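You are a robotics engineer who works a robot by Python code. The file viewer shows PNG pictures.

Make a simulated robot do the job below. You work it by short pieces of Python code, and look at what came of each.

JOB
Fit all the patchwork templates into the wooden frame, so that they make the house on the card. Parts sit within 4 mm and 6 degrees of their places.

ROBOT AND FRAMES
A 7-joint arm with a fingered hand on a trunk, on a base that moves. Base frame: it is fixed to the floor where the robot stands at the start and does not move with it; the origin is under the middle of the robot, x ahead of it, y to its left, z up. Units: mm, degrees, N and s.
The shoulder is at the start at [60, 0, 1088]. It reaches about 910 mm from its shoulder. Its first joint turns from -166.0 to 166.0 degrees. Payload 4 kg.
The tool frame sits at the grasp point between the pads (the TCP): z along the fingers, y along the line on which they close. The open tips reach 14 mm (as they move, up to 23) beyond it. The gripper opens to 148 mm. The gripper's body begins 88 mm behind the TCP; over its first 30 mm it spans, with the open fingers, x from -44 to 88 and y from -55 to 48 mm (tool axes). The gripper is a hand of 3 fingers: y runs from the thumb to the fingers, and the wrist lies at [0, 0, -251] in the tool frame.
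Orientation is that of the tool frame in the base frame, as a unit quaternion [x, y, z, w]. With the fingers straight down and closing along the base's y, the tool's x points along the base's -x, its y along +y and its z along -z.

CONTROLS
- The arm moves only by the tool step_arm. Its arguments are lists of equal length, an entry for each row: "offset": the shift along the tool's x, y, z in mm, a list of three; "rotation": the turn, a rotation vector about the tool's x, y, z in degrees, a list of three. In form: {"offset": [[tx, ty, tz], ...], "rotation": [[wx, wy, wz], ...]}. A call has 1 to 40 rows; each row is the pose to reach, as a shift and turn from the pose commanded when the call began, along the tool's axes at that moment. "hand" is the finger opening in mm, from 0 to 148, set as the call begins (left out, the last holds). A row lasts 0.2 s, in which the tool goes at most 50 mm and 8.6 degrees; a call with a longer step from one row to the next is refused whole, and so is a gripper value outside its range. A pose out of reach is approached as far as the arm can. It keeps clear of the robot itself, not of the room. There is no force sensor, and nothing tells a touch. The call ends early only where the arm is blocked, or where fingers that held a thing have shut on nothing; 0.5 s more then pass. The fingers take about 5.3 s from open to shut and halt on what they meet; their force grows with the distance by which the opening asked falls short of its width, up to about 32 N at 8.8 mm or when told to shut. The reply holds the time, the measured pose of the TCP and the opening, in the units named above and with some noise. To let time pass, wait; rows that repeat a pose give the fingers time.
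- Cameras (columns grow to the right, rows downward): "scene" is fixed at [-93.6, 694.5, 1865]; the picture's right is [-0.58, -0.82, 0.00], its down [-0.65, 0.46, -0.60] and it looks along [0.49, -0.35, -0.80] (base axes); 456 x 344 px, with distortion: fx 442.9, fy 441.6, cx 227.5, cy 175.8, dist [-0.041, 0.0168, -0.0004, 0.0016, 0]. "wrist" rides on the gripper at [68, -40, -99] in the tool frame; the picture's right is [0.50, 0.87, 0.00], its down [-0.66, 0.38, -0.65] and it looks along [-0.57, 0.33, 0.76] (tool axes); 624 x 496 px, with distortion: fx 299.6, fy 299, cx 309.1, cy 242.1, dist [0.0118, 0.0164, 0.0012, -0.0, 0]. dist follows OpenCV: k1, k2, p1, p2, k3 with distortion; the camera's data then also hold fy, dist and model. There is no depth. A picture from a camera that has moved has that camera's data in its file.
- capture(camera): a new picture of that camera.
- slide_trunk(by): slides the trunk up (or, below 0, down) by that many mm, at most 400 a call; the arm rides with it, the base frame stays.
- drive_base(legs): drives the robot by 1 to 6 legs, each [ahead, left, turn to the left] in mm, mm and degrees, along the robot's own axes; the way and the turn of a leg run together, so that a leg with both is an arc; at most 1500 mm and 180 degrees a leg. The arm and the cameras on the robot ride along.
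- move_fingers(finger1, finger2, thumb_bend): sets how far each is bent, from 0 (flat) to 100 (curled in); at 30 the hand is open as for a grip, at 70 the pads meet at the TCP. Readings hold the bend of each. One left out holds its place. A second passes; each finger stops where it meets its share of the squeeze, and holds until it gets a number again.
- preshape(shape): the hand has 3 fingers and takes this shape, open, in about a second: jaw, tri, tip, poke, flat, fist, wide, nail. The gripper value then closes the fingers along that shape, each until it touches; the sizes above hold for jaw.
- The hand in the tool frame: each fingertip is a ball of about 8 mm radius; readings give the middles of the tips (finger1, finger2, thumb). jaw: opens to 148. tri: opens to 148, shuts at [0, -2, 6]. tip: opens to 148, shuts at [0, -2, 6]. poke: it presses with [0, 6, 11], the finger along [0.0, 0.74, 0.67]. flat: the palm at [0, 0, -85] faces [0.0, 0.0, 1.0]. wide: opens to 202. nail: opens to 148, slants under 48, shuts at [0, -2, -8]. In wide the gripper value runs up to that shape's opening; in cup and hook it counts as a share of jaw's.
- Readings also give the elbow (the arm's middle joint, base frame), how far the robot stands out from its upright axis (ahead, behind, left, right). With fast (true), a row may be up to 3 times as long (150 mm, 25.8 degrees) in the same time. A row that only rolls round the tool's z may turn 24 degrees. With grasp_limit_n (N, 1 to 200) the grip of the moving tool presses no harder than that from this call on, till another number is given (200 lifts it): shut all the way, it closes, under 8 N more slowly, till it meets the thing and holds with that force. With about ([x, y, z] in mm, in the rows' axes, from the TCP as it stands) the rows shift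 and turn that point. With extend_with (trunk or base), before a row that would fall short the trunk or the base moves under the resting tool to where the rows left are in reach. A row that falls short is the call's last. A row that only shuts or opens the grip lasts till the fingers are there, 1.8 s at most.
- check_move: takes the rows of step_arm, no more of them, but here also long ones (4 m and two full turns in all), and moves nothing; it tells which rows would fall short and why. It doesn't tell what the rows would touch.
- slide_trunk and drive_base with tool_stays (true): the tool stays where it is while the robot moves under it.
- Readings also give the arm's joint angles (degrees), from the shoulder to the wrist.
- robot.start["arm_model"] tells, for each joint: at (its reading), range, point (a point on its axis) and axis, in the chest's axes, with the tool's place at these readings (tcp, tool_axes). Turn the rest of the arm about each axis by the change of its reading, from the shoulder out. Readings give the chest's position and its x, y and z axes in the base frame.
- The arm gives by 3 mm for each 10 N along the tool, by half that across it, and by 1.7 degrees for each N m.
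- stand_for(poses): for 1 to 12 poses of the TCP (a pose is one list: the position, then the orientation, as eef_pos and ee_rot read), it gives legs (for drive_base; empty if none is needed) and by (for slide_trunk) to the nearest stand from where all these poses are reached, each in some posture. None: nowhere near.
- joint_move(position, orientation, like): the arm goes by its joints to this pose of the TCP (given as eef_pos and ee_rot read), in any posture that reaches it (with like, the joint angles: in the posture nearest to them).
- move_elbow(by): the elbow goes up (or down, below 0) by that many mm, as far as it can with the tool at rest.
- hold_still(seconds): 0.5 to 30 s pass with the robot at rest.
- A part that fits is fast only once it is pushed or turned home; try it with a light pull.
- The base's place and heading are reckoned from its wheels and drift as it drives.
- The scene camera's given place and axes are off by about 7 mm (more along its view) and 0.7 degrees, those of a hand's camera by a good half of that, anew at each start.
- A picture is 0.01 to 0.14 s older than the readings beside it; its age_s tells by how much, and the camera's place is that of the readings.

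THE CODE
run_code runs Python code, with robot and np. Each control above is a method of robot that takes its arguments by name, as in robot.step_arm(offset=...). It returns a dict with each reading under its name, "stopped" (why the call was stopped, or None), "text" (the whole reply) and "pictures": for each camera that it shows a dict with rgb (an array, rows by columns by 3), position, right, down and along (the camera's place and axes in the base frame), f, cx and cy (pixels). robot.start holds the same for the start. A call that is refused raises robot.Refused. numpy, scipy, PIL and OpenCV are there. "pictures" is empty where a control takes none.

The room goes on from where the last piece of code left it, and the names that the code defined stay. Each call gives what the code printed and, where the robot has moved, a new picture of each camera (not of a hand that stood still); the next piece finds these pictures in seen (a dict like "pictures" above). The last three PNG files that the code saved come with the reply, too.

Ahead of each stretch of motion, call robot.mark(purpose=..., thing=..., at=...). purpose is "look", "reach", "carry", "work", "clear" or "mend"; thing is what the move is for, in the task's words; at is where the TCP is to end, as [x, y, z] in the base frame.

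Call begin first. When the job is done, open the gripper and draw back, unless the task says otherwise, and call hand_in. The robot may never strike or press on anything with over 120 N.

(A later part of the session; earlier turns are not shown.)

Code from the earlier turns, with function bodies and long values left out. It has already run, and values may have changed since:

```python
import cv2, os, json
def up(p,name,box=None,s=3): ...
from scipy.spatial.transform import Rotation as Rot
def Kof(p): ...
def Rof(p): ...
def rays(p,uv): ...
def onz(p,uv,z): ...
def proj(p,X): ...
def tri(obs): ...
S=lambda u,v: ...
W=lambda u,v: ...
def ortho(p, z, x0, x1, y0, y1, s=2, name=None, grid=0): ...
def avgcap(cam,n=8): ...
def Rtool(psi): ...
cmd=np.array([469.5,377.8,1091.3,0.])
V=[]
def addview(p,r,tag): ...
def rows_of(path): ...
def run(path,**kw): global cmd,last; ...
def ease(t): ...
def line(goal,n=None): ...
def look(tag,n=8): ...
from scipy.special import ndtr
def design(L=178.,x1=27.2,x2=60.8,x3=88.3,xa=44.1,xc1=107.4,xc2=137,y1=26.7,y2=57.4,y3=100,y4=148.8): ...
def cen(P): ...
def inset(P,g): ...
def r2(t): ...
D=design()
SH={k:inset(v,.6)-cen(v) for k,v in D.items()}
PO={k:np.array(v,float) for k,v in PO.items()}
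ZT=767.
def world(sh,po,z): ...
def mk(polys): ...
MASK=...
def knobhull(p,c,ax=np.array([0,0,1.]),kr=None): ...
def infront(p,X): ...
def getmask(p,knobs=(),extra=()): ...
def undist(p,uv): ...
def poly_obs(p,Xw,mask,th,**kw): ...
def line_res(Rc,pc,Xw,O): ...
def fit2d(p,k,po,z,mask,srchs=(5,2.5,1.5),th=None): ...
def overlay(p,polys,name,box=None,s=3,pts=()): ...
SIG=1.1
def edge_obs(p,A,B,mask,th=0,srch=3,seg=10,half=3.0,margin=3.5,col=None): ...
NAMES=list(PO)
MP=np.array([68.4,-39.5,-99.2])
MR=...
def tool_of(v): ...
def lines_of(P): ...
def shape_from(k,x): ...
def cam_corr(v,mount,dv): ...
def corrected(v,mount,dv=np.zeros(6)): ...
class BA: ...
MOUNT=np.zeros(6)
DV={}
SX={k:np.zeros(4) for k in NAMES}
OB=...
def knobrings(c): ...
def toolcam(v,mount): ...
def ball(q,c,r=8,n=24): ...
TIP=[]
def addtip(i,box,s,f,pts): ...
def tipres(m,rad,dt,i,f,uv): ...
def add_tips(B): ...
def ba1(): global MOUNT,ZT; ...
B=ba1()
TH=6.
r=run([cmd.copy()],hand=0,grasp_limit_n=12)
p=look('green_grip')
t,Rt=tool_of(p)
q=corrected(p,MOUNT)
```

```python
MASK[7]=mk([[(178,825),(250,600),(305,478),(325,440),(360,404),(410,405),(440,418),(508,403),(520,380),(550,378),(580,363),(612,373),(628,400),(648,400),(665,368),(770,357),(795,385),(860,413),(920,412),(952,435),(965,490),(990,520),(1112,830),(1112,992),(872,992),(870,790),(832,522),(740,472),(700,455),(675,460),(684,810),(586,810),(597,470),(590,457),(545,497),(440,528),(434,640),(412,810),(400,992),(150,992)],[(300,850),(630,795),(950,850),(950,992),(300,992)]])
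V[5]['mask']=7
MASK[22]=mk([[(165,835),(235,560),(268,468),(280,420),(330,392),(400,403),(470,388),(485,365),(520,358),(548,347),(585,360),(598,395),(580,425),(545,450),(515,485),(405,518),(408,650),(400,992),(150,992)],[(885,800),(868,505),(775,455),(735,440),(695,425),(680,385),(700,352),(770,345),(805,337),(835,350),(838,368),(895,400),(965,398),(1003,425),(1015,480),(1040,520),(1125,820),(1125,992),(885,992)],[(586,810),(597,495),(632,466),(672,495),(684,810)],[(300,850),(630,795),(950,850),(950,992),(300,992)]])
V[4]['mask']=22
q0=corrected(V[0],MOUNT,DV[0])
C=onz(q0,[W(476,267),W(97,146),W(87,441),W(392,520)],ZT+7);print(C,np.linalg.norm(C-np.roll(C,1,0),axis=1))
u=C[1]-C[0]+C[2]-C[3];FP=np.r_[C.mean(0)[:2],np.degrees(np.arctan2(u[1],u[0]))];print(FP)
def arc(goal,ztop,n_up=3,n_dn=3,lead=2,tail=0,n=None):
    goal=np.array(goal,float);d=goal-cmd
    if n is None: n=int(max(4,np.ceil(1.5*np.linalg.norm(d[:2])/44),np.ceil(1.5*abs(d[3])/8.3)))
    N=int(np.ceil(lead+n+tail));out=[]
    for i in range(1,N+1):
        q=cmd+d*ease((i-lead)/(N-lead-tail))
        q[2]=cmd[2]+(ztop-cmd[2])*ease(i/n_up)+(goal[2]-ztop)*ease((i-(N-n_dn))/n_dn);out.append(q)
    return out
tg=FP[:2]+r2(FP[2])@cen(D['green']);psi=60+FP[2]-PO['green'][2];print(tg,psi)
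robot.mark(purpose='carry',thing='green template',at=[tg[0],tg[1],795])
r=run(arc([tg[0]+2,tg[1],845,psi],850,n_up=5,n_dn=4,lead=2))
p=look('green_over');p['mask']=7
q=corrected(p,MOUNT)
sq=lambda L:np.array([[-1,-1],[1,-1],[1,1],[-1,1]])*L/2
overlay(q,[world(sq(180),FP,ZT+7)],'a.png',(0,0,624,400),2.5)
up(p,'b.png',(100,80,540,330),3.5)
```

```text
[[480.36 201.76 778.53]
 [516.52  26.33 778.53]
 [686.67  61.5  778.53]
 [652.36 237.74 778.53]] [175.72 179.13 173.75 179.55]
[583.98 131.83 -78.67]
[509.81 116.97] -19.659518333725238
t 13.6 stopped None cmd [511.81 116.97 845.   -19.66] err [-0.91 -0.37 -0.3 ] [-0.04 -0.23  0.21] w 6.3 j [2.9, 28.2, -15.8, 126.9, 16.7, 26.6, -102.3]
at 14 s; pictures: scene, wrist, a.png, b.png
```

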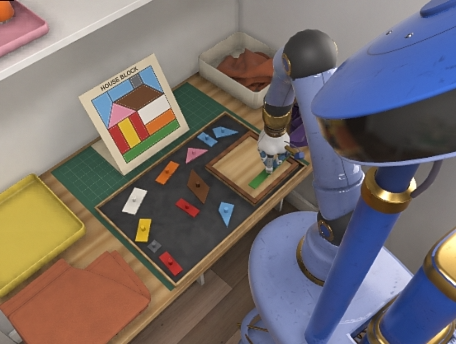

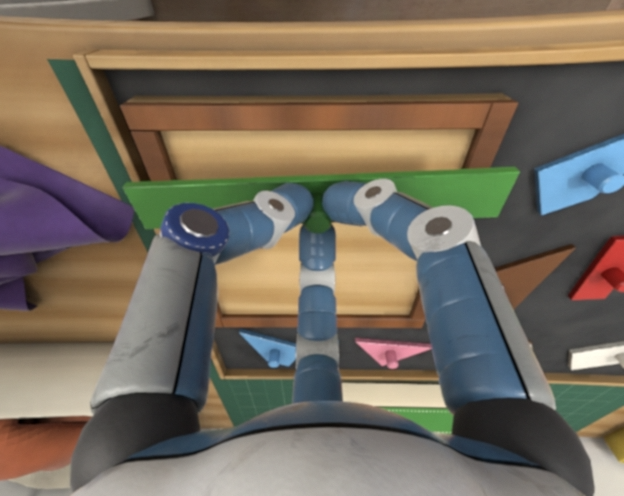

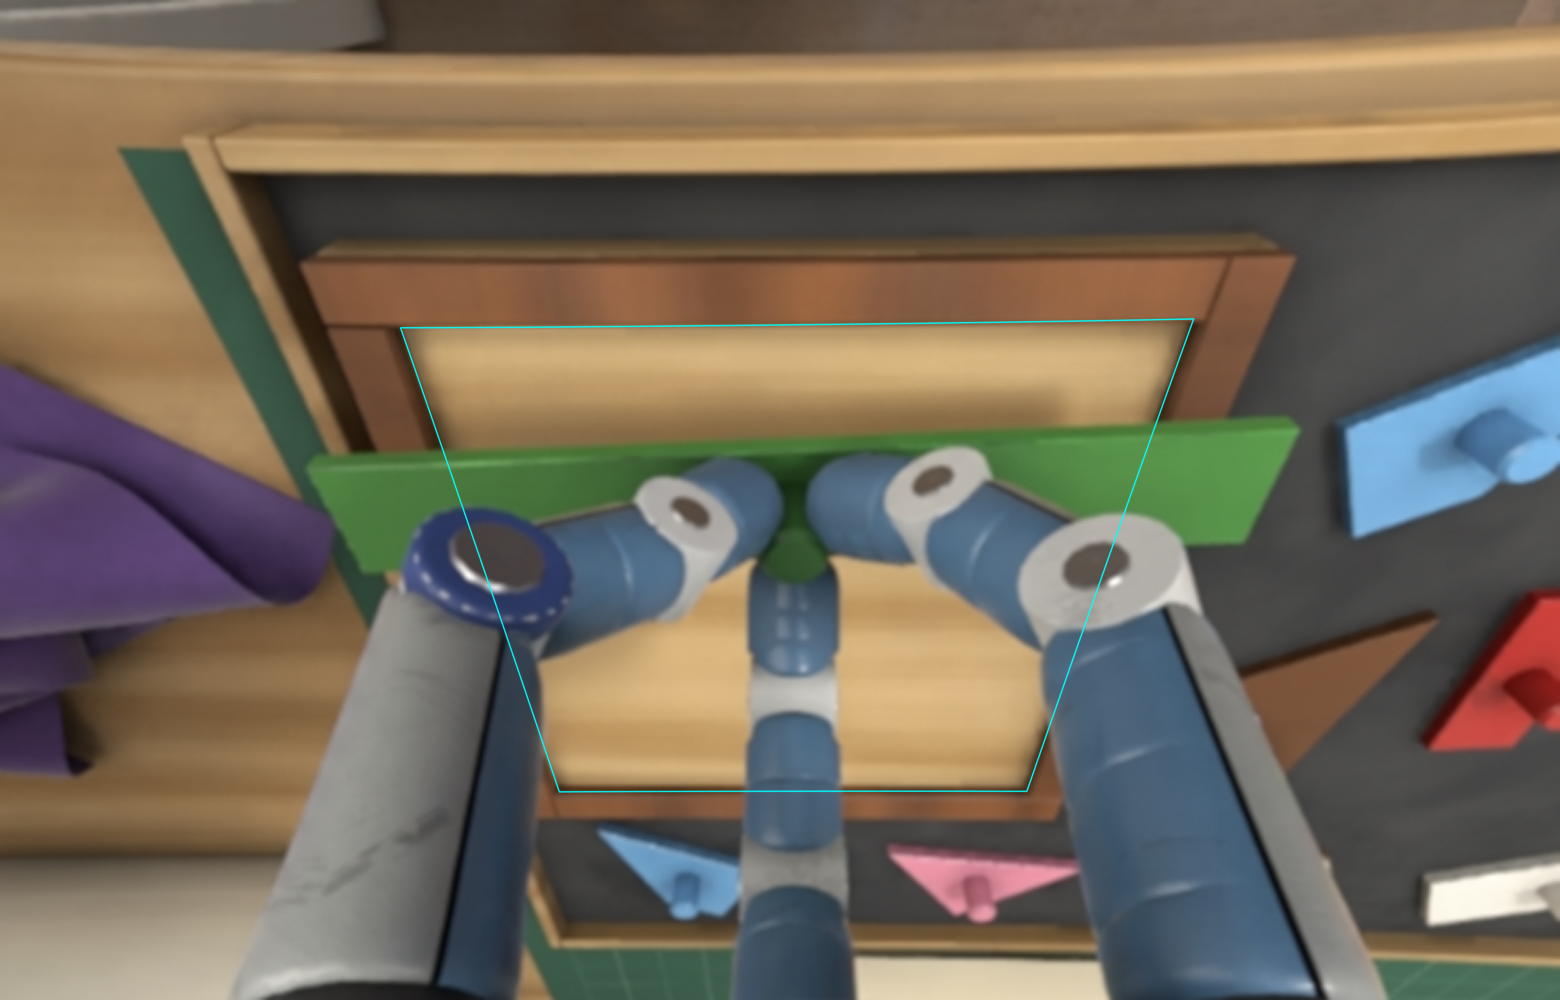

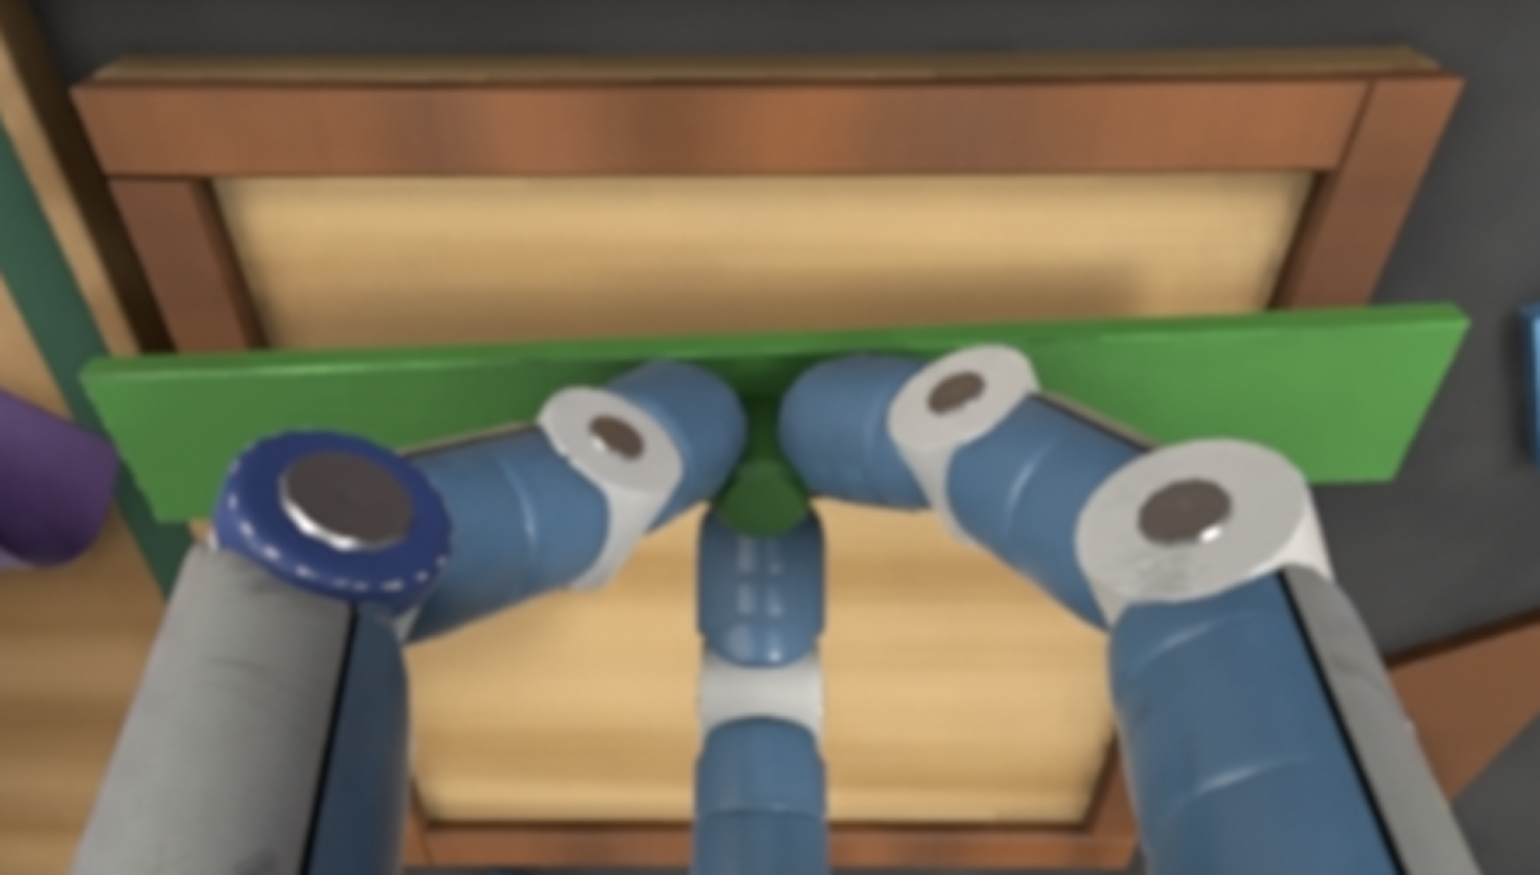

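```python
import time
R00=Rtool(0).as_matrix()
def rv(v): return cv2.Rodrigues(np.radians(np.array(v,float)))[0]
def prep(v):
    if 'Rc' not in v: v['Rc']=Rof(v);v['t'],v['Rt']=tool_of(v)
def cam_corr(v,mount,dv):
    prep(v);Rd=rv(dv[3:])
    return Rd@v['Rc']@rv(mount[3:]),v['t']+Rd@(v['Rt']@(MP+mount[:3]))+dv[:3]
def hand_of(v,dv): prep(v);return rv(dv[3:])@v['Rt']@R00.T,v['t']+dv[:3]
def cam_in_hand(mount): return R00@MR@rv(mount[3:]),R00@(MP+mount[:3])
def held_pts(sh,h):
    # h: grip x,y, plate z, tilt x,y, yaw   (hand frame); pivot at the tip centres (z=-6)
    P=np.c_[sh@r2(h[5]).T,np.full(len(sh),h[2]+6)]
    return P@rv([h[3],h[4],0]).T+[h[0],h[1],-6]
def held_world(i,sh=None):
    k,h=HELD[i];Rh,t=hand_of(V[i],DV[i]);return held_pts(SH[k] if sh is None else sh,h)@Rh.T+t
FR=np.array([FP[0],FP[1],FP[2],184.,184.,16.,778.5,774.])   # x,y,theta,La,Lb,bar,ztop,zfloor
def frame_poly(f,which):
    s=np.array([[-1,-1],[1,-1],[1,1],[-1,1.]])
    if which=='out': return world(s*(f[3:5]/2+f[5]),f,f[6])
    if which=='in': return world((s*f[3:5]/2)[::-1],f,f[6])
    if which=='floor': return world(s*f[3:5]/2,f,f[7])
def Q(i): return corrected(V[i],MOUNT,DV[i])
for i in range(len(V)): DV.setdefault(i,np.zeros(6))
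B_=lambda u,v:np.array([100+(u+.5)/3.5-.5,80+(v+.5)/3.5-.5])
for z in (774,776,778,780):
    X=onz(Q(6),[B_(193,178),B_(1337,170),B_(72,90),B_(1463,78),B_(425,822),B_(1087,825),B_(1097,832)],z);Y=(X[:,:2]-FP[:2])@r2(FP[2]);print(z,Y.ravel())
    X=onz(Q(0),[W(62,104),W(516,247),W(403,548),W(55,461)],z);Y=(X[:,:2]-FP[:2])@r2(FP[2]);print('   ',Y.ravel())
up(V[6],'a.png',(115,88,215,190),10);up(V[6],'b.png',(430,88,530,190),10);up(V[2],'c.png',(0,0,50,40),16)
```

```text
774 [  95.18  -88.4   -95.32  -87.61  109.18 -102.27 -109.23 -101.41   93.87   93.53  -92.19   95.32  -95.66   98.63]
    [ 106.78  -98.48 -104.86 -102.23 -103.42  112.73  107.77  112.28]
776 [  94.12  -89.15  -94.21  -88.36  107.97 -102.86 -107.96 -102.01   92.83   90.72  -91.11   92.49  -94.55   95.76]
    [ 106.07  -99.34 -104.56 -103.08 -103.13  110.86  107.05  110.42]
778 [  93.07  -89.89  -93.1   -89.11  106.75 -103.44 -106.69 -102.6    91.79   87.91  -90.04   89.66  -93.43   92.9 ]
    [ 105.36 -100.2  -104.27 -103.92 -102.84  109.    106.34  108.56]
780 [  92.01  -90.63  -92.    -89.86  105.54 -104.03 -105.43 -103.19   90.75   85.1   -88.97   86.84  -92.32   90.03]
    [ 104.65 -101.07 -103.97 -104.77 -102.56  107.13  105.63  106.69]
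at 14 s; pictures: a.png, b.png, c.png
```

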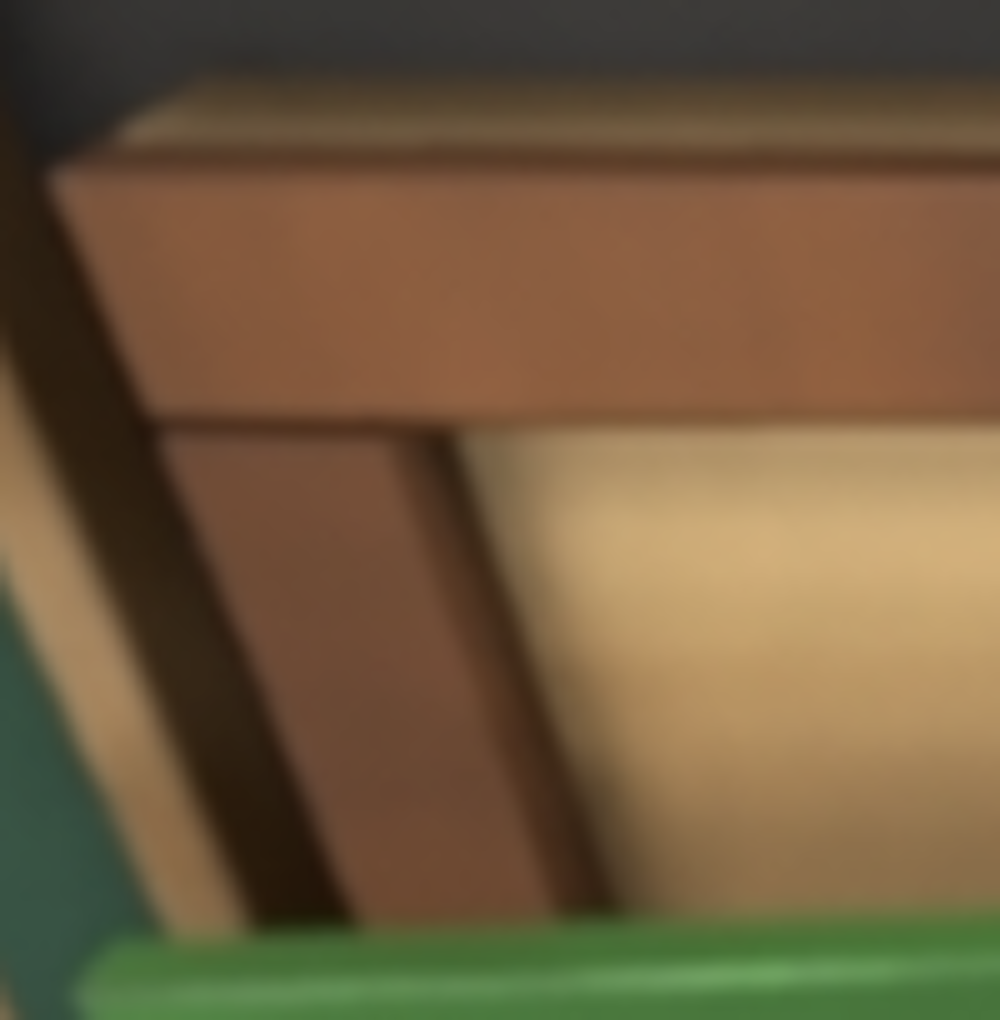

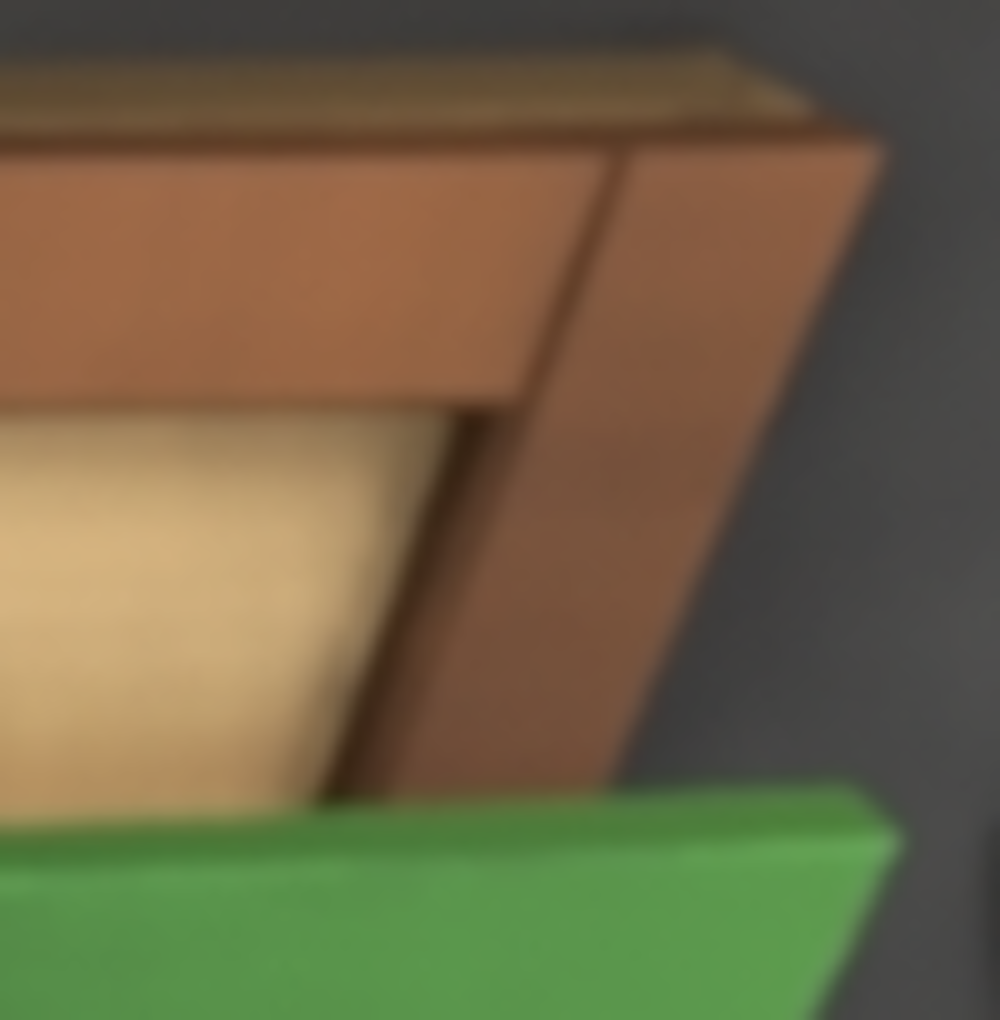

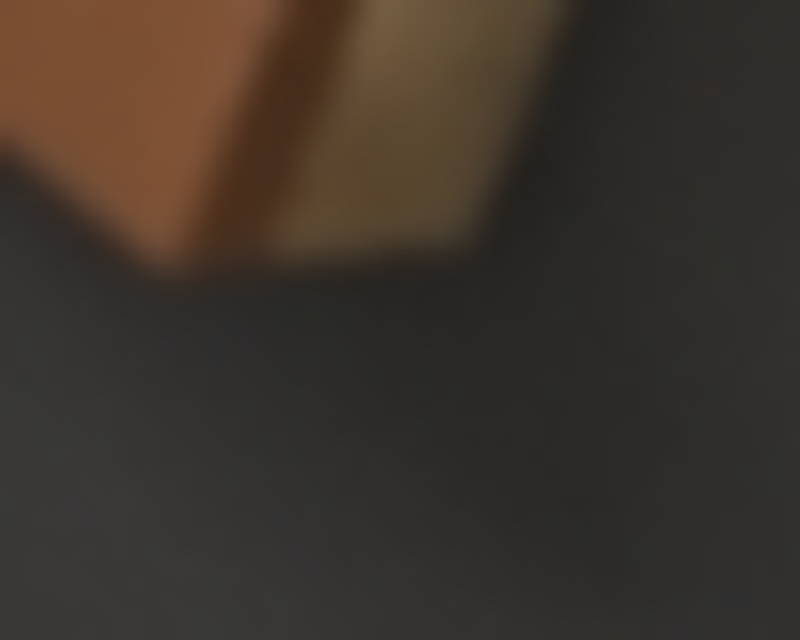

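```python
def stepfit(ss,pr,d0,lo,hi,w=0,rng=1.2):
    sel=(ss>=d0-lo)&(ss<=d0+w+hi);x=ss[sel];y=pr[sel]
    if sel.sum()<7: return None
    ds=d0+np.arange(-rng,rng+.01,.15)
    a=ndtr((x[None]-ds[:,None])/SIG)
    if w>.05:
        c=ndtr((x[None]-ds[:,None]-w)/SIG);M=np.stack([1-a,a-c,c],-1);M=np.concatenate([M,np.tile([[[-.5*.4,.4,0]]],(len(ds),1,1))],1);Y=np.r_[y,np.zeros((1,3))]
    else: M=np.stack([1-a,a],-1);Y=y
    Mt=M.transpose(0,2,1);co=np.linalg.solve(Mt@M+1e-6*np.eye(M.shape[2]),Mt@Y);E=((M@co-Y)**2).mean((1,2));j=E.argmin()
    if j in(0,len(ds)-1): return None
    co=co[j];con=max(np.linalg.norm(co[0]-co[-1]),np.linalg.norm(co[0]-co[1])*min(1,w/2))
    return ds[j]+.075*(E[j-1]-E[j+1])/(E[j-1]-2*E[j]+E[j+1]),con,np.sqrt(E[j]),co[0],co[-1]
def edge_obs(p,A,B,mask,th=0,srch=3,seg=10,half=3.0,margin=3.5,outer=None,lv=(0,1),dark=False):
    im=p['rgb'];outer=outer or half
    Lw=np.linalg.norm(B-A);e=(B-A)/Lw;nw=np.array([e[1],-e[0],0])
    ts=np.linspace(0,1,100);X=A+(B-A)*ts[:,None];ok=infront(p,X)
    if ok.sum()<5: return []
    ts=ts[ok];uv=proj(p,X[ok]);s=np.r_[0,np.cumsum(np.linalg.norm(np.diff(uv,axis=0),axis=1))]
    if s[-1]<2*margin+3: return []
    im=im.astype(np.float32)
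    n=max(1,int(round((s[-1]-2*margin)/seg)));b=np.linspace(margin,s[-1]-margin,n+1);out=[]
    for i in range(n):
        tt=np.interp(np.linspace(b[i],b[i+1],11),s,ts);X=A+(B-A)*tt[:,None];qq=proj(p,np.r_[X,[X[5]+nw*.5,X[5]-[0,0,th]]]);q=qq[:11]
        tg=q[-1]-q[0];tg/=np.linalg.norm(tg);nn=np.array([tg[1],-tg[0]])
        if (qq[11]-q[5])@nn<0: nn=-nn
        w=max(0,(qq[12]-q[5])@nn)
        ss=np.arange(-srch-half,srch+half+w+.01,.5)
        G=q[:,None,:]+ss[None,:,None]*nn
        if G[...,0].min()<1 or G[...,1].min()<1 or G[...,0].max()>622 or G[...,1].max()>494: continue
        mm=mask[G[...,1].round().astype(int),G[...,0].round().astype(int)].any(0)
        free=lambda a,b: not mm[(ss>=a)&(ss<=b)].any()
        pr=cv2.remap(im,G[...,0].astype(np.float32),G[...,1].astype(np.float32),cv2.INTER_CUBIC).mean(0)
        gr=np.gradient(pr,axis=0);g=np.linalg.norm(gr,axis=1);gd=-(gr@pr[1])
        pk=lambda g,a,b: ss[np.argmax(np.where((ss>=a)&(ss<=b),g,-1e9))]
        res=[]
        if w>3.5:
            h=min(half,w/2+.3)
            if 0 in lv and free(-2,2): res.append((0,.4,stepfit(ss,pr,pk(gd,-srch,min(srch,w/2)),half,min(h,outer))))
            if 1 in lv and free(w-2,w+2) and 0<i<n-1: res.append((1,.8,stepfit(ss,pr,pk(g,w-min(srch,w/2),w+srch),h,half)))
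        elif free(-2,w+2):
            if dark: res.append((0,1 if w<.3 else .6,stepfit(ss,pr,pk(gd,-srch,srch),half,outer)))
            else: res.append((0,1 if w<.3 else .4,stepfit(ss,pr,pk(gd if w>1 else g,-srch,srch),half,outer,w,1.5)))
        for l,wt,f in res:
            if f is None: continue
            d,con,rms,ci,co=f
            if con>18 and rms<.09*con+1: out.append(dict(t=tt[5],uv=q[5]+d*nn,w=w,d=d-l*w,l=l,wt=wt*min(1,con/60),cin=ci,cout=co))
    return out
def pack(p,O):
    if not O: return None
    R={k:np.array([o[k] for o in O]) for k in O[0]};R['n']=np.c_[undist(p,R['uv']),np.ones(len(O))];return R
def poly_obs(p,Xw,mask,th,keep=None,**kw):
    O=[]
    for i in range(len(Xw)):
        for o in edge_obs(p,Xw[i],Xw[(i+1)%len(Xw)],mask,th,**kw):
            o['e']=i
            if keep is None or keep(o): O.append(o)
    return pack(p,O)
def line_res(Rc,pc,Xw,O,th=None):
    th=TH if th is None else th
    C=(Xw-pc)@Rc;dz=O['l'][:,None]*th*Rc[2]
    A=C[O['e']]-dz;Bq=C[(O['e']+1)%len(C)]-dz
    N0=A[:,1]*Bq[:,2]-A[:,2]*Bq[:,1];N1=A[:,2]*Bq[:,0]-A[:,0]*Bq[:,2];N2=A[:,0]*Bq[:,1]-A[:,1]*Bq[:,0]
    return (N0*O['n'][:,0]+N1*O['n'][:,1]+N2)/np.hypot(N0,N1)*299.3
ST={k:'tray' for k in NAMES};HELD={};PF={}
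for i,v in enumerate(V): v['st']=dict(ST)
ST['green']='held';V[5]['st']=dict(ST);V[6]['st']=dict(ST)
HELD[5]=('green',np.array([0,0,-16.3,0,0,-59.]));HELD[6]=('green',np.array([0,0,-16.3,0,0,-57.5]))
GRIPV={'green':5};HZ={'green':np.array([-16.3])};GC=np.zeros(2)
OB={}
def solid(X,th=None): return np.r_[X,X-[0,0,th or TH]]
def observe(i,srch=2,only=None):
    v=V[i];q=Q(i);st=v['st']
    kn=[np.r_[PO[k][:2],ZT] for k in NAMES if st[k]=='tray']+[np.r_[PF[st[k]][:2],FR[7]+TH] for k in NAMES if isinstance(st[k],tuple)]
    ex=[solid(held_world(i,SH[HELD[i][0]]*1.01))] if i in HELD else []
    m=getmask(q,kn,ex)
    for key in [k for k in OB if k[0]==i and(only is None or k[1] in only)]: del OB[key]
    def put(k,O):
        if O is not None: OB[i,k]=O
    mf=m.copy();X=frame_poly(FR,'out');X=np.concatenate([np.linspace(X[j],X[(j+1)%4],40) for j in range(4)]);X=X[infront(q,X)]
    if len(X)>3: cv2.fillPoly(mf,[cv2.convexHull(proj(q,X).round().astype(np.int32))],1)
    mp=m.copy()
    for k in NAMES:
        if isinstance(st[k],tuple):
            X=solid(world(SH[k],PF[st[k]],FR[7]+TH))
            if infront(q,X).all(): cv2.fillPoly(mp,[cv2.convexHull(proj(q,X).round().astype(np.int32))],1)
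        if only is not None and k not in only: continue
        if st[k]=='tray': put(k,poly_obs(q,world(SH[k],PO[k],ZT),mf,TH,srch=srch,lv=(0,)))
        elif st[k]=='held': put(k,poly_obs(q,held_world(i),getmask(q),TH,srch=srch,half=2.5,**v.get('hk',{})))
        elif isinstance(st[k],tuple): put(k,poly_obs(q,world(SH[k],PF[st[k]],FR[7]+TH),m,TH,srch=srch,lv=(0,),dark=True,outer=1.5))
    if only is None:
        mp=cv2.dilate(mp,np.ones((5,5),np.uint8))
        put('out',poly_obs(q,frame_poly(FR,'out'),m,5,srch=srch,lv=(0,),seg=14,half=2.5))
        put('in',poly_obs(q,frame_poly(FR,'in'),mp,5,srch=srch,keep=lambda o:o['w']<.05,seg=14,half=2.5))
        pc=q['position'];F=frame_poly(FR,'floor');n,d=lines_of(F[:,:2]);vis=(d-n@pc[:2])>25
        if pc[2]<1100: put('floor',poly_obs(q,F,mp,0,srch=srch,keep=lambda o:vis[o['e']] and .03<o['t']<.97,half=2,seg=14))
def pts_of(k,s,x):
    pass
def ba(views=None,it=5,free=True,verbose=True):
    global MOUNT,ZT,FR,TH,GC
    views=list(range(len(V))) if views is None else views
    B=BA();fix={}
    def var(k,v,sig=None,mu=None,fr=True):
        if k in B.x or k in fix: return
        if fr: B.var(k,v,sig,mu)
        else: fix[k]=np.array(v,float).ravel()
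    def add(keys,f,rb=True,tag=None):
        fk=[k for k in keys if k in B.x]
        if not fk: return
        def g(*a):
            d=dict(zip(fk,a));return f(*[d[k] if k in d else fix[k] for k in keys])
        B.add(fk,g,rb,tag)
    var('m',MOUNT,[2.5]*3+[.3]*3,np.zeros(6),free);var('z',[ZT],fr=free);var('th',[TH],[.5],[5.5],free);var('f',FR,[9]*8,fr=free);var('gc',GC,[.5,.5],[0,0],free)
    if free: add_tips(B);add(['f'],lambda f:np.array([(f[3]-f[4])/.05]),False)
    for i in views:
        var(('v',i),DV[i],[.6]*3+[.12]*3 if i else [4,4,.5,.1,.1,.5],np.zeros(6))
        if i in HELD:
            k,h=HELD[i];var(('h',i),h,[9,9,9,TILT,TILT,9],[0,0,h[2],0,0,h[5]]);var(('hz',k),HZ[k],[3],fr=free or GRIPV[k]==i)
            add([('h',i),('hz',k),'gc'],lambda h,hz,gc,i=i:np.r_[(h[:2]-gc)/.2,(h[2]-hz[0])/V[i].get('zs',.15)],False)
            if GRIPV[k]==i: add([('h',i),('v',i),'z'],lambda h,dv,z,i=i,k=k:((held_pts(SH[k],h)@hand_of(V[i],dv)[0].T+hand_of(V[i],dv)[1])[:,2]-z[0])/.25,False)
    for (i,k),O in OB.items():
        if i not in views: continue
        v=V[i];cnt=np.bincount(O['e']*2+O['l'])[O['e']*2+O['l']];w=O['wt']/np.sqrt(.15**2+cnt*.1**2)
        if k in('out','in','floor'):
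            add(['m',('v',i),'f'],lambda m,dv,f,v=v,k=k,O=O,w=w:line_res(*cam_corr(v,m,dv),frame_poly(f,k),O)*w,tag=(i,k));continue
        s=v['st'][k];var(('s',k),SX[k],[1.]*4,SXP[k],free)
        if s=='tray':
            var(('p',k),PO[k],[5,5,5] if free else PSD[k])
            add(['m',('v',i),'z',('p',k),('s',k)],lambda m,dv,z,po,sx,v=v,k=k,O=O,w=w:line_res(*cam_corr(v,m,dv),world(shape_from(k,sx),po,z[0]),O)*w,tag=(i,k))
        elif s=='held':
            add(['m','th',('h',i),('s',k)],lambda m,th,h,sx,k=k,O=O,w=w:line_res(*cam_in_hand(m),held_pts(shape_from(k,sx),h),O,th[0])*w,tag=(i,k))
        else:
            var(('pf',s),PF[s],[2,2,2] if free else PSD.get(s,[.7,.7,1]))
            add(['m',('v',i),'f','th',('pf',s),('s',k)],lambda m,dv,f,th,po,sx,v=v,k=k,O=O,w=w:line_res(*cam_corr(v,m,dv),world(shape_from(k,sx),po,f[7]+th[0]),O)*w*.5,tag=(i,k))
    B.solve(it)
    for k,x in B.x.items():
        if k=='m': MOUNT=x
        elif k=='z': ZT=x[0]
        elif k=='th': TH=x[0]
        elif k=='f': FR=x
        elif k=='gc': GC=x
        elif k[0]=='v': DV[k[1]]=x
        elif k[0]=='h': HELD[k[1]]=(HELD[k[1]][0],x)
        elif k[0]=='hz': HZ[k[1]]=x
        elif k[0]=='p':
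            PO[k[1]]=x
            if free: PSD[k[1]]=np.maximum(B.sd[k]-[.15,.15,0],.08)
        elif k[0]=='pf':
            PF[k[1]]=x
            if free: PSD[k[1]]=np.maximum(B.sd[k]-[.15,.15,0],.1)
        elif k[0]=='s': SX[k[1]]=x;SH[k[1]]=shape_from(k[1],x)
    if verbose and free: print('cost',np.round(B.cost),'m',MOUNT,'ZT',round(ZT,2),'TH',round(TH,2),'gc',GC,'\nFR',FR,B.sd['f'])
    return B
TILT=1.
PSD={k:np.array([1,1,1.]) for k in NAMES};SXP={k:np.array([1.,1,0,0]) for k in NAMES}
for k in('blueL','pink','blueM'): SX[k]=SXP[k].copy();SH[k]=shape_from(k,SX[k])
FR=np.array([FP[0]+1.5,FP[1]+.3,FP[2]-.2,182.,182.,14.5,780.3,775.3])
t0=time.time()
for s in(3,2,1.5):
    for i in range(len(V)): observe(i,s)
    B=ba();print(time.time()-t0)
for i in DV: print(i,DV[i],HELD.get(i))
print(B.sd['h',6])
for k in NAMES: print(k,PO[k],np.ptp(SH[k],axis=0),SX[k],B.sd.get(('s',k)))
def show(i,name,box=None,s=2.5,lines=True):
    st=V[i]['st'];L=[frame_poly(FR,'out'),frame_poly(FR,'in')]
    for k in NAMES:
        if st[k]=='tray': L.append(world(SH[k],PO[k],ZT))
        elif st[k]=='held': L.append(held_world(i))
        elif isinstance(st[k],tuple): L.append(world(SH[k],PF[st[k]],FR[7]+TH))
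    overlay(Q(i),L if lines else [],name,box,s,np.concatenate([O['uv'] for (j,k),O in OB.items() if j==i]))
show(6,'a.png',(100,70,624,390),3);show(0,'b.png',(140,80,500,320),4)
```

```text
cost [ 320. 1282.] m [-0.29 -3.06 -5.29 -0.16 -0.31 -0.36] ZT 771.32 TH 4.61 gc [0.33 0.27] 
FR [583.23 130.93 -78.92 180.21 180.2   13.55 783.4  777.39] [0.54 0.41 0.11 0.32 0.32 0.11 0.56 0.56]
1.1921124458312988
cost [ 256. 1282.] m [-0.3  -3.06 -5.3  -0.15 -0.31 -0.36] ZT 771.29 TH 4.38 gc [0.33 0.28] 
FR [583.19 130.85 -78.94 180.25 180.23  13.49 783.46 777.42] [0.54 0.41 0.11 0.32 0.32 0.11 0.55 0.56]
2.322918653488159
cost [ 257. 1283.] m [-0.3  -3.06 -5.3  -0.15 -0.31 -0.36] ZT 771.29 TH 4.36 gc [0.33 0.27] 
FR [583.19 130.84 -78.94 180.26 180.25  13.49 783.46 777.41] [0.54 0.41 0.11 0.32 0.32 0.11 0.55 0.56]
3.4237184524536133
0 [ 3.25  3.43 -1.15 -0.1   0.09  0.06] None
1 [-0.08 -0.02 -0.22 -0.07  0.03  0.02] None
2 [-0.51  0.6   0.67  0.16  0.03  0.04] None
3 [-0.48 -0.76  0.58  0.08  0.   -0.08] None
4 [ 0.43 -0.05  0.45 -0.03  0.02 -0.06] None
5 [ 0.3  -0.03  0.39 -0.01 -0.02 -0.03] ('green', array([  0.4 ,   0.32, -16.75,  -0.28,   0.2 , -58.9 ]))
6 [ 0.27  0.19 -0.23 -0.04 -0.14  0.07] ('green', array([  0.31,   0.26, -16.8 ,  -1.13,   1.2 , -57.38]))
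[0.28 0.29 0.41 0.25 0.39 0.17]
green [541.03 431.63   1.01] [178.73  25.45] [ 1.93 -0.05  0.    0.  ] [0.28 0.1  1.   1.  ]
redA [571.18 377.06 -73.  ] [27.39 73.24] [1.39 1.14 0.   0.  ] [0.06 0.13 1.   1.  ]
redB [443.93 510.49 -83.94] [28.16 73.35] [1.86 1.25 0.   0.  ] [0.19 0.2  1.   1.  ]
yellow [ 579.21  519.94 -128.49] [34.08 73.77] [1.68 1.67 0.   0.  ] [0.17 0.21 1.   1.  ]
white [682.82 492.76 -52.47] [89.75 42.23] [1.25 0.83 0.   0.  ] [0.23 0.18 1.   1.  ]
orange [718.8  358.31 -63.44] [89.6 32.5] [1.1 3.  0.  0. ] [0.38 0.32 1.   1.  ]
gray [515.32 520.43 -75.73] [29.4  29.35] [1.   1.35 0.   0.  ] [1.   0.24 1.   1.  ]
pink [735.58 249.01 -86.77] [89.35 50.01] [3.76 2.7  0.25 0.  ] [0.64 0.53 0.78 1.  ]
brown [ 618.38  309.54 -177.6 ] [133.64  49.18] [ 1.26  1.58  1.33 -1.12] [0.49 0.14 0.49 0.46]
blueM [761.45 179.89  13.15] [63.1 29. ] [1. 1. 0. 0.] [1. 1. 1. 1.]
blueR [ 493.78  292.78 -140.94] [39.9  78.54] [0.1  2.79 1.3  0.  ] [0.22 0.58 0.45 1.  ]
blueL [760.49 118.41 -15.24] [47.14 78.93] [4.24 3.09 0.21 0.  ] [0.74 0.81 0.78 1.  ]
at 14 s; pictures: a.png, b.png
```

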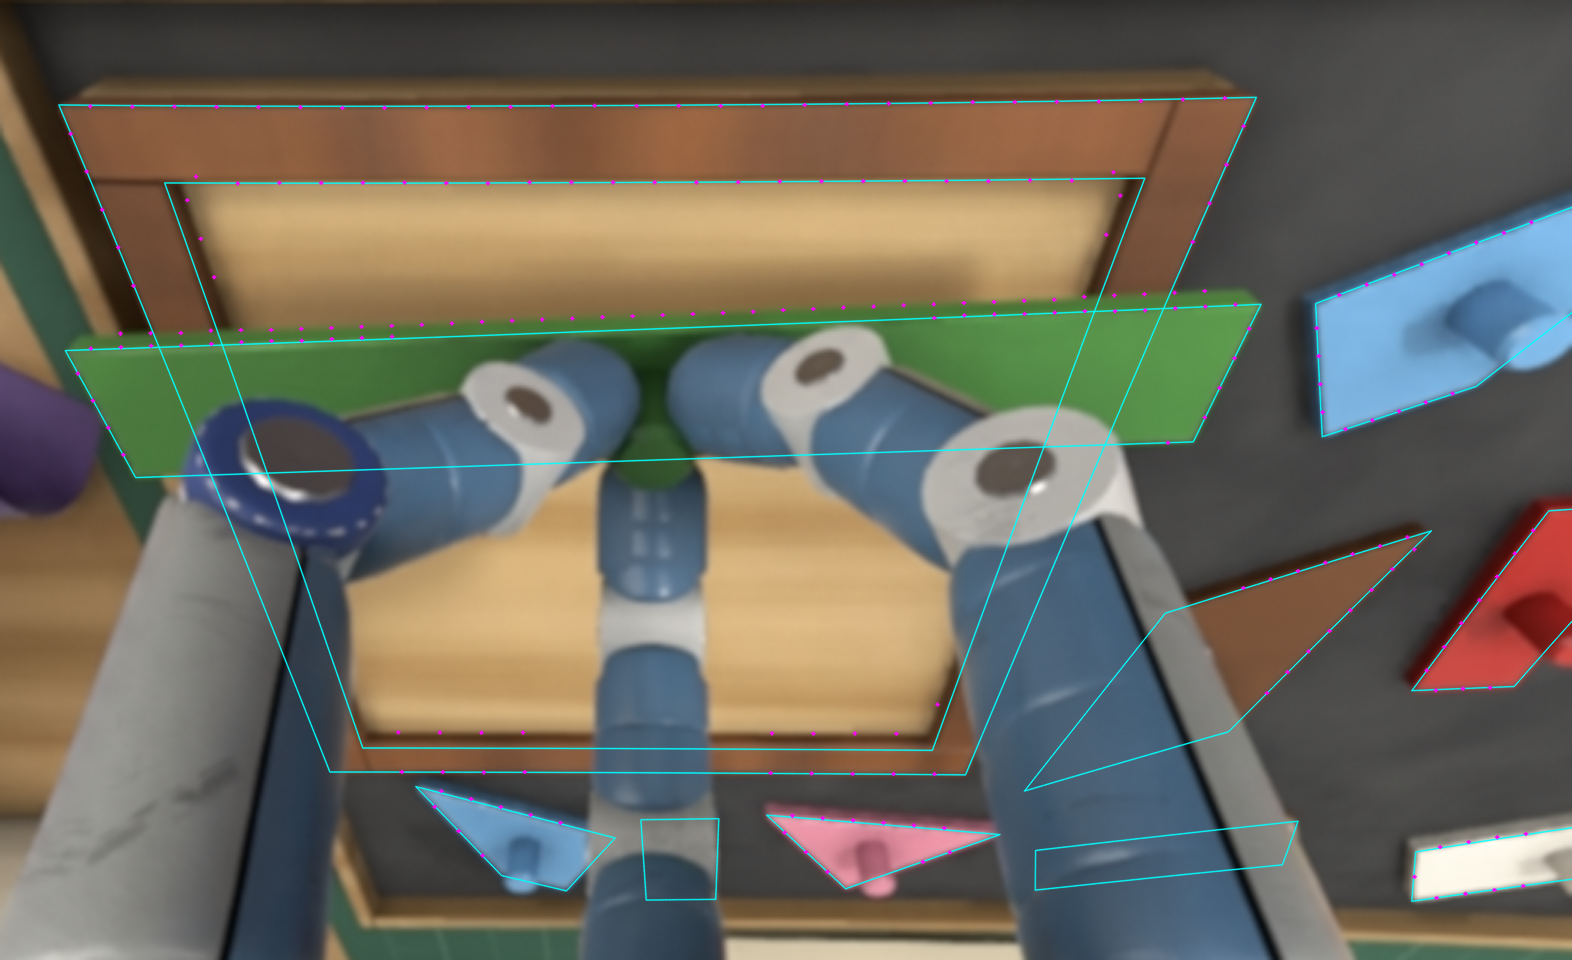

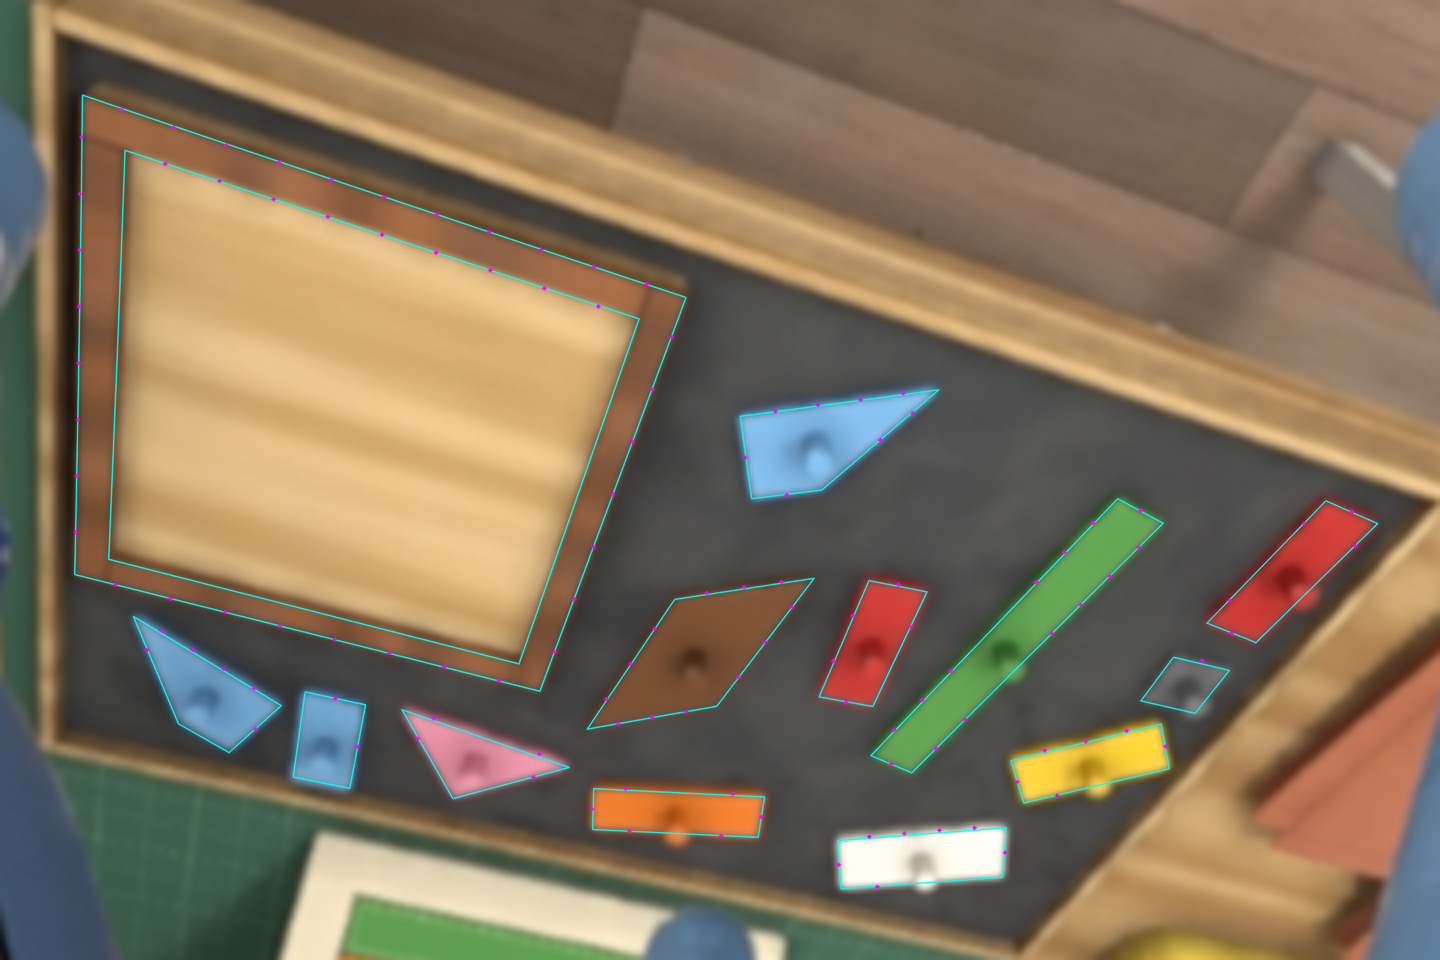

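```python
import inspect
BIAS={k:np.array([.15]) for k in NAMES}
# sign of residual for an edge seen further outside
O=OB[3,'redA'];print(line_res(*cam_corr(V[3],MOUNT,DV[3]),world(SH['redA']*.98,PO['redA'],ZT),O).mean())
def ba(views=None,it=5,free=True,verbose=True):
    global MOUNT,ZT,FR,TH,GC,ZP
    views=list(range(len(V))) if views is None else views
    B=BA();fix={}
    def var(k,v,sig=None,mu=None,fr=True):
        if k in B.x or k in fix: return
        if fr: B.var(k,v,sig,mu)
        else: fix[k]=np.array(v,float).ravel()
    def add(keys,f,rb=True,tag=None):
        fk=[k for k in keys if k in B.x]
        if not fk: return
        def g(*a):
            d=dict(zip(fk,a));return f(*[d[k] if k in d else fix[k] for k in keys])
        B.add(fk,g,rb,tag)
    var('m',MOUNT,[2.5]*3+[.3]*3,np.zeros(6),free);var('z',[ZT],fr=free);var('th',[TH],[.5],[5.],free);var('f',FR,[9]*8,fr=free);var('gc',GC,[.5,.5],[0,0],free);var('zp',[ZP],[3],fr=free)
    if free: add_tips(B);add(['f'],lambda f:np.array([(f[3]-f[4])/.05]),False)
    for i in views:
        var(('v',i),DV[i],[.6]*3+[.12]*3 if i else [4,4,.5,.1,.1,.5],np.zeros(6))
        if i in HELD:
            k,h=HELD[i];var(('h',i),h,[9,9,9,TILT,TILT,9],[0,0,h[2],0,0,h[5]]);var(('hz',k),HZ[k],[3],fr=free or GRIPV[k]==i)
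            add([('h',i),('hz',k),'gc'],lambda h,hz,gc,i=i:np.r_[(h[:2]-gc)/.25,(h[2]-hz[0])/V[i].get('zs',.15)],False)
            if GRIPV[k]==i: add([('h',i),('v',i),'z'],lambda h,dv,z,i=i,k=k:((held_pts(SH[k],h)@hand_of(V[i],dv)[0].T+hand_of(V[i],dv)[1])[:,2]-z[0])/.25,False)
    for (i,k),O in OB.items():
        if i not in views: continue
        v=V[i];cnt=np.bincount(O['e']*2+O['l'])[O['e']*2+O['l']];w=O['wt']/np.sqrt(.15**2+cnt*.1**2)
        if k in('out','in','floor'):
            add(['m',('v',i),'f'],lambda m,dv,f,v=v,k=k,O=O,w=w:line_res(*cam_corr(v,m,dv),frame_poly(f,k),O)*w,tag=(i,k));continue
        s=v['st'][k];var(('s',k),SX[k],[1.]*4,SXP[k],free)
        if s=='tray':
            var(('p',k),PO[k],[5,5,5] if free else PSD[k]);var(('b',k),BIAS[k],[.12],[.15],free)
            add(['m',('v',i),'z',('p',k),('s',k),('b',k)],lambda m,dv,z,po,sx,b,v=v,k=k,O=O,w=w:(line_res(*cam_corr(v,m,dv),world(shape_from(k,sx),po,z[0]),O)-b[0])*w,tag=(i,k))
        elif s=='held':
            add(['m','th',('h',i),('s',k)],lambda m,th,h,sx,k=k,O=O,w=w:line_res(*cam_in_hand(m),held_pts(shape_from(k,sx),h),O,th[0])*w,tag=(i,k))
        else:
            var(('pf',s),PF[s],[2,2,2] if free else PSD.get(s,[.7,.7,1]))
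            add(['m',('v',i),'zp',('pf',s),('s',k)],lambda m,dv,zp,po,sx,v=v,k=k,O=O,w=w:line_res(*cam_corr(v,m,dv),world(shape_from(k,sx),po,zp[0]),O)*w*.6,tag=(i,k))
    B.solve(it)
    for k,x in B.x.items():
        if k=='m': MOUNT=x
        elif k=='z': ZT=x[0]
        elif k=='zp': ZP=x[0]
        elif k=='th': TH=x[0]
        elif k=='f': FR=x
        elif k=='gc': GC=x
        elif k[0]=='v': DV[k[1]]=x
        elif k[0]=='b': BIAS[k[1]]=x
        elif k[0]=='h': HELD[k[1]]=(HELD[k[1]][0],x)
        elif k[0]=='hz': HZ[k[1]]=x
        elif k[0]=='p':
            PO[k[1]]=x
            if free: PSD[k[1]]=np.maximum(B.sd[k]-[.15,.15,0],.08)
        elif k[0]=='pf':
            PF[k[1]]=x
            if free: PSD[k[1]]=np.maximum(B.sd[k]-[.15,.15,0],.1)
        elif k[0]=='s': SX[k[1]]=x;SH[k[1]]=shape_from(k[1],x)
    if verbose and free: print('cost',np.round(B.cost),'m',MOUNT,'ZT',round(ZT,2),'TH',round(TH,2),'ZP',round(ZP,2),'gc',GC,'\nFR',FR)
    return B
ZP=783.
B=ba()
def sizes():
    for k in NAMES: print(k,PO[k],np.ptp(SH[k],axis=0),SX[k],BIAS[k])
sizes()
toF=lambda X:(np.array(X)[...,:2]-FR[:2])@r2(FR[2])
def heldF(i):
    k,h=HELD[i];X=held_world(i,np.array([[0,0],[10,0.]]));d=X[1]-X[0]
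    return np.r_[toF(X[0]),(np.degrees(np.arctan2(d[1],d[0]))-FR[2]+180)%360-180],X[0,2]
def aim(i,ab,z,th=0):
    (a,b,t),zz=heldF(i);g=V[i]['cmd'].copy();g[:2]+=r2(FR[2])@(np.array(ab)-[a,b]);g[2]+=z-zz;g[3]+=th-t;return g
def rep(i):
    X=held_world(i);print(HELD[i][0],'h',HELD[i][1],'pose',*heldF(i),'corners',np.c_[toF(X),X[:,2]-FR[6]].round(2).tolist(),'true-cmd',hand_of(V[i],DV[i])[1]-V[i]['cmd'][:3],'dv',DV[i])
def snap(tag,mask,n=8,full=False,srchs=(4,2,1.5),zs=None):
    p=look(tag,n);i=len(V)-1;p['mask']=mask;p['st']=dict(ST);DV[i]=np.zeros(6)
    if zs: p['zs']=zs
    if np.linalg.norm(V[i-1]['cmd']-p['cmd'])<15: DV[i]=DV[i-1].copy()
    for k in NAMES:
        if ST[k]=='held':
            if i-1 in HELD: HELD[i]=(k,HELD[i-1][1].copy())
            else:
                HZ[k]=np.array([ZT-hand_of(p,DV[i])[1][2]]);GRIPV[k]=i;HELD[i]=(k,np.r_[GC,HZ[k],0,0,PO[k][2]-cmd[3]])
    for s in srchs: observe(i,s);ba([i],free=False)
    if full: ba(it=4)
    return i
rep(6)
g=aim(6,[0,-FR[4]/2+12.7+1.6],FR[6]+5+2.5);print(g)
r=run(line(g,5))
i=snap('green_hover2',7,full=True);rep(i);show(i,'a.png',(60,90,580,330),3)
```

```text
1.0345959196382917
cost [ 191. 1296.] m [-0.24 -3.14 -5.22 -0.2  -0.3  -0.37] ZT 771.07 TH 4.31 ZP 783.0 gc [0.29 0.21] 
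FR [583.41 130.63 -78.94 180.54 180.53  13.5  783.29 777.23]
green [541.12 431.74   1.03] [178.67  25.4 ] [ 1.87 -0.1   0.    0.  ] [0.07]
redA [571.28 377.16 -72.99] [27.15 72.97] [1.15 0.87 0.   0.  ] [0.27]
redB [443.94 510.67 -83.91] [27.85 73.13] [1.55 1.03 0.   0.  ] [0.15]
yellow [ 579.34  520.13 -128.51] [33.56 73.2 ] [1.16 1.1  0.   0.  ] [0.25]
white [683.01 492.85 -52.5 ] [89.1  41.57] [0.6  0.17 0.   0.  ] [0.31]
orange [719.13 358.31 -63.48] [89.01 31.84] [0.51 2.34 0.   0.  ] [0.25]
gray [515.3  520.82 -75.71] [29.39 29.08] [0.99 1.08 0.   0.  ] [0.19]
pink [735.87 248.89 -86.74] [88.17 49.  ] [2.57 1.69 0.31 0.  ] [0.35]
brown [ 618.55  309.57 -177.6 ] [133.16  48.98] [ 0.96  1.38  1.21 -0.94] [0.15]
blueM [762.51 179.61  13.16] [63.08 28.99] [0.98 0.99 0.   0.  ] [0.15]
blueR [ 493.89  292.74 -140.8 ] [39.44 77.87] [-0.36  2.12  0.92  0.  ] [0.25]
blueL [761.38 118.24 -16.05] [46.28 77.96] [ 3.38  2.12 -0.76  0.  ] [0.38]
green h [  0.28   0.19 -16.78  -1.04   1.1  -57.37] pose [  0.04 -72.77   2.08] 828.770429939002 corners [[-88.78, -88.7, 45.14], [89.77, -82.21, 46.44], [88.85, -56.83, 45.82], [-89.7, -63.33, 44.51]] true-cmd [ 0.1  -0.26  0.54] dv [ 0.24 -0.03 -0.14 -0.05 -0.11  0.05]
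[508.66 116.39 807.02 -21.74]
t 15.1 stopped None cmd [508.66 116.39 807.02 -21.74] err [ 0.34 -2.09 -0.12] [-0.11  0.02  0.43] w 6.3 j [6.1, 34.0, -12.4, 126.9, 19.5, 20.8, -103.3]
cost [ 233. 1514.] m [-0.19 -3.14 -5.21 -0.21 -0.31 -0.35] ZT 770.6 TH 4.25 ZP 783.0 gc [0.35 0.22] 
FR [583.4  130.36 -79.01 180.81 180.81  13.44 782.74 776.68]
green h [  0.34   0.19 -16.92  -0.97   1.05 -57.2 ] pose [  0.32 -75.78   0.43] 789.9577580023029 corners [[-89.04, -89.17, 7.02], [89.87, -87.83, 8.08], [89.68, -62.39, 7.4], [-89.22, -63.73, 6.34]] true-cmd [ 0.31 -0.72 -0.15] dv [ 0.29  0.3   1.54 -0.06 -0.08  0.04]
at 15 s; pictures: scene, wrist, a.png
```

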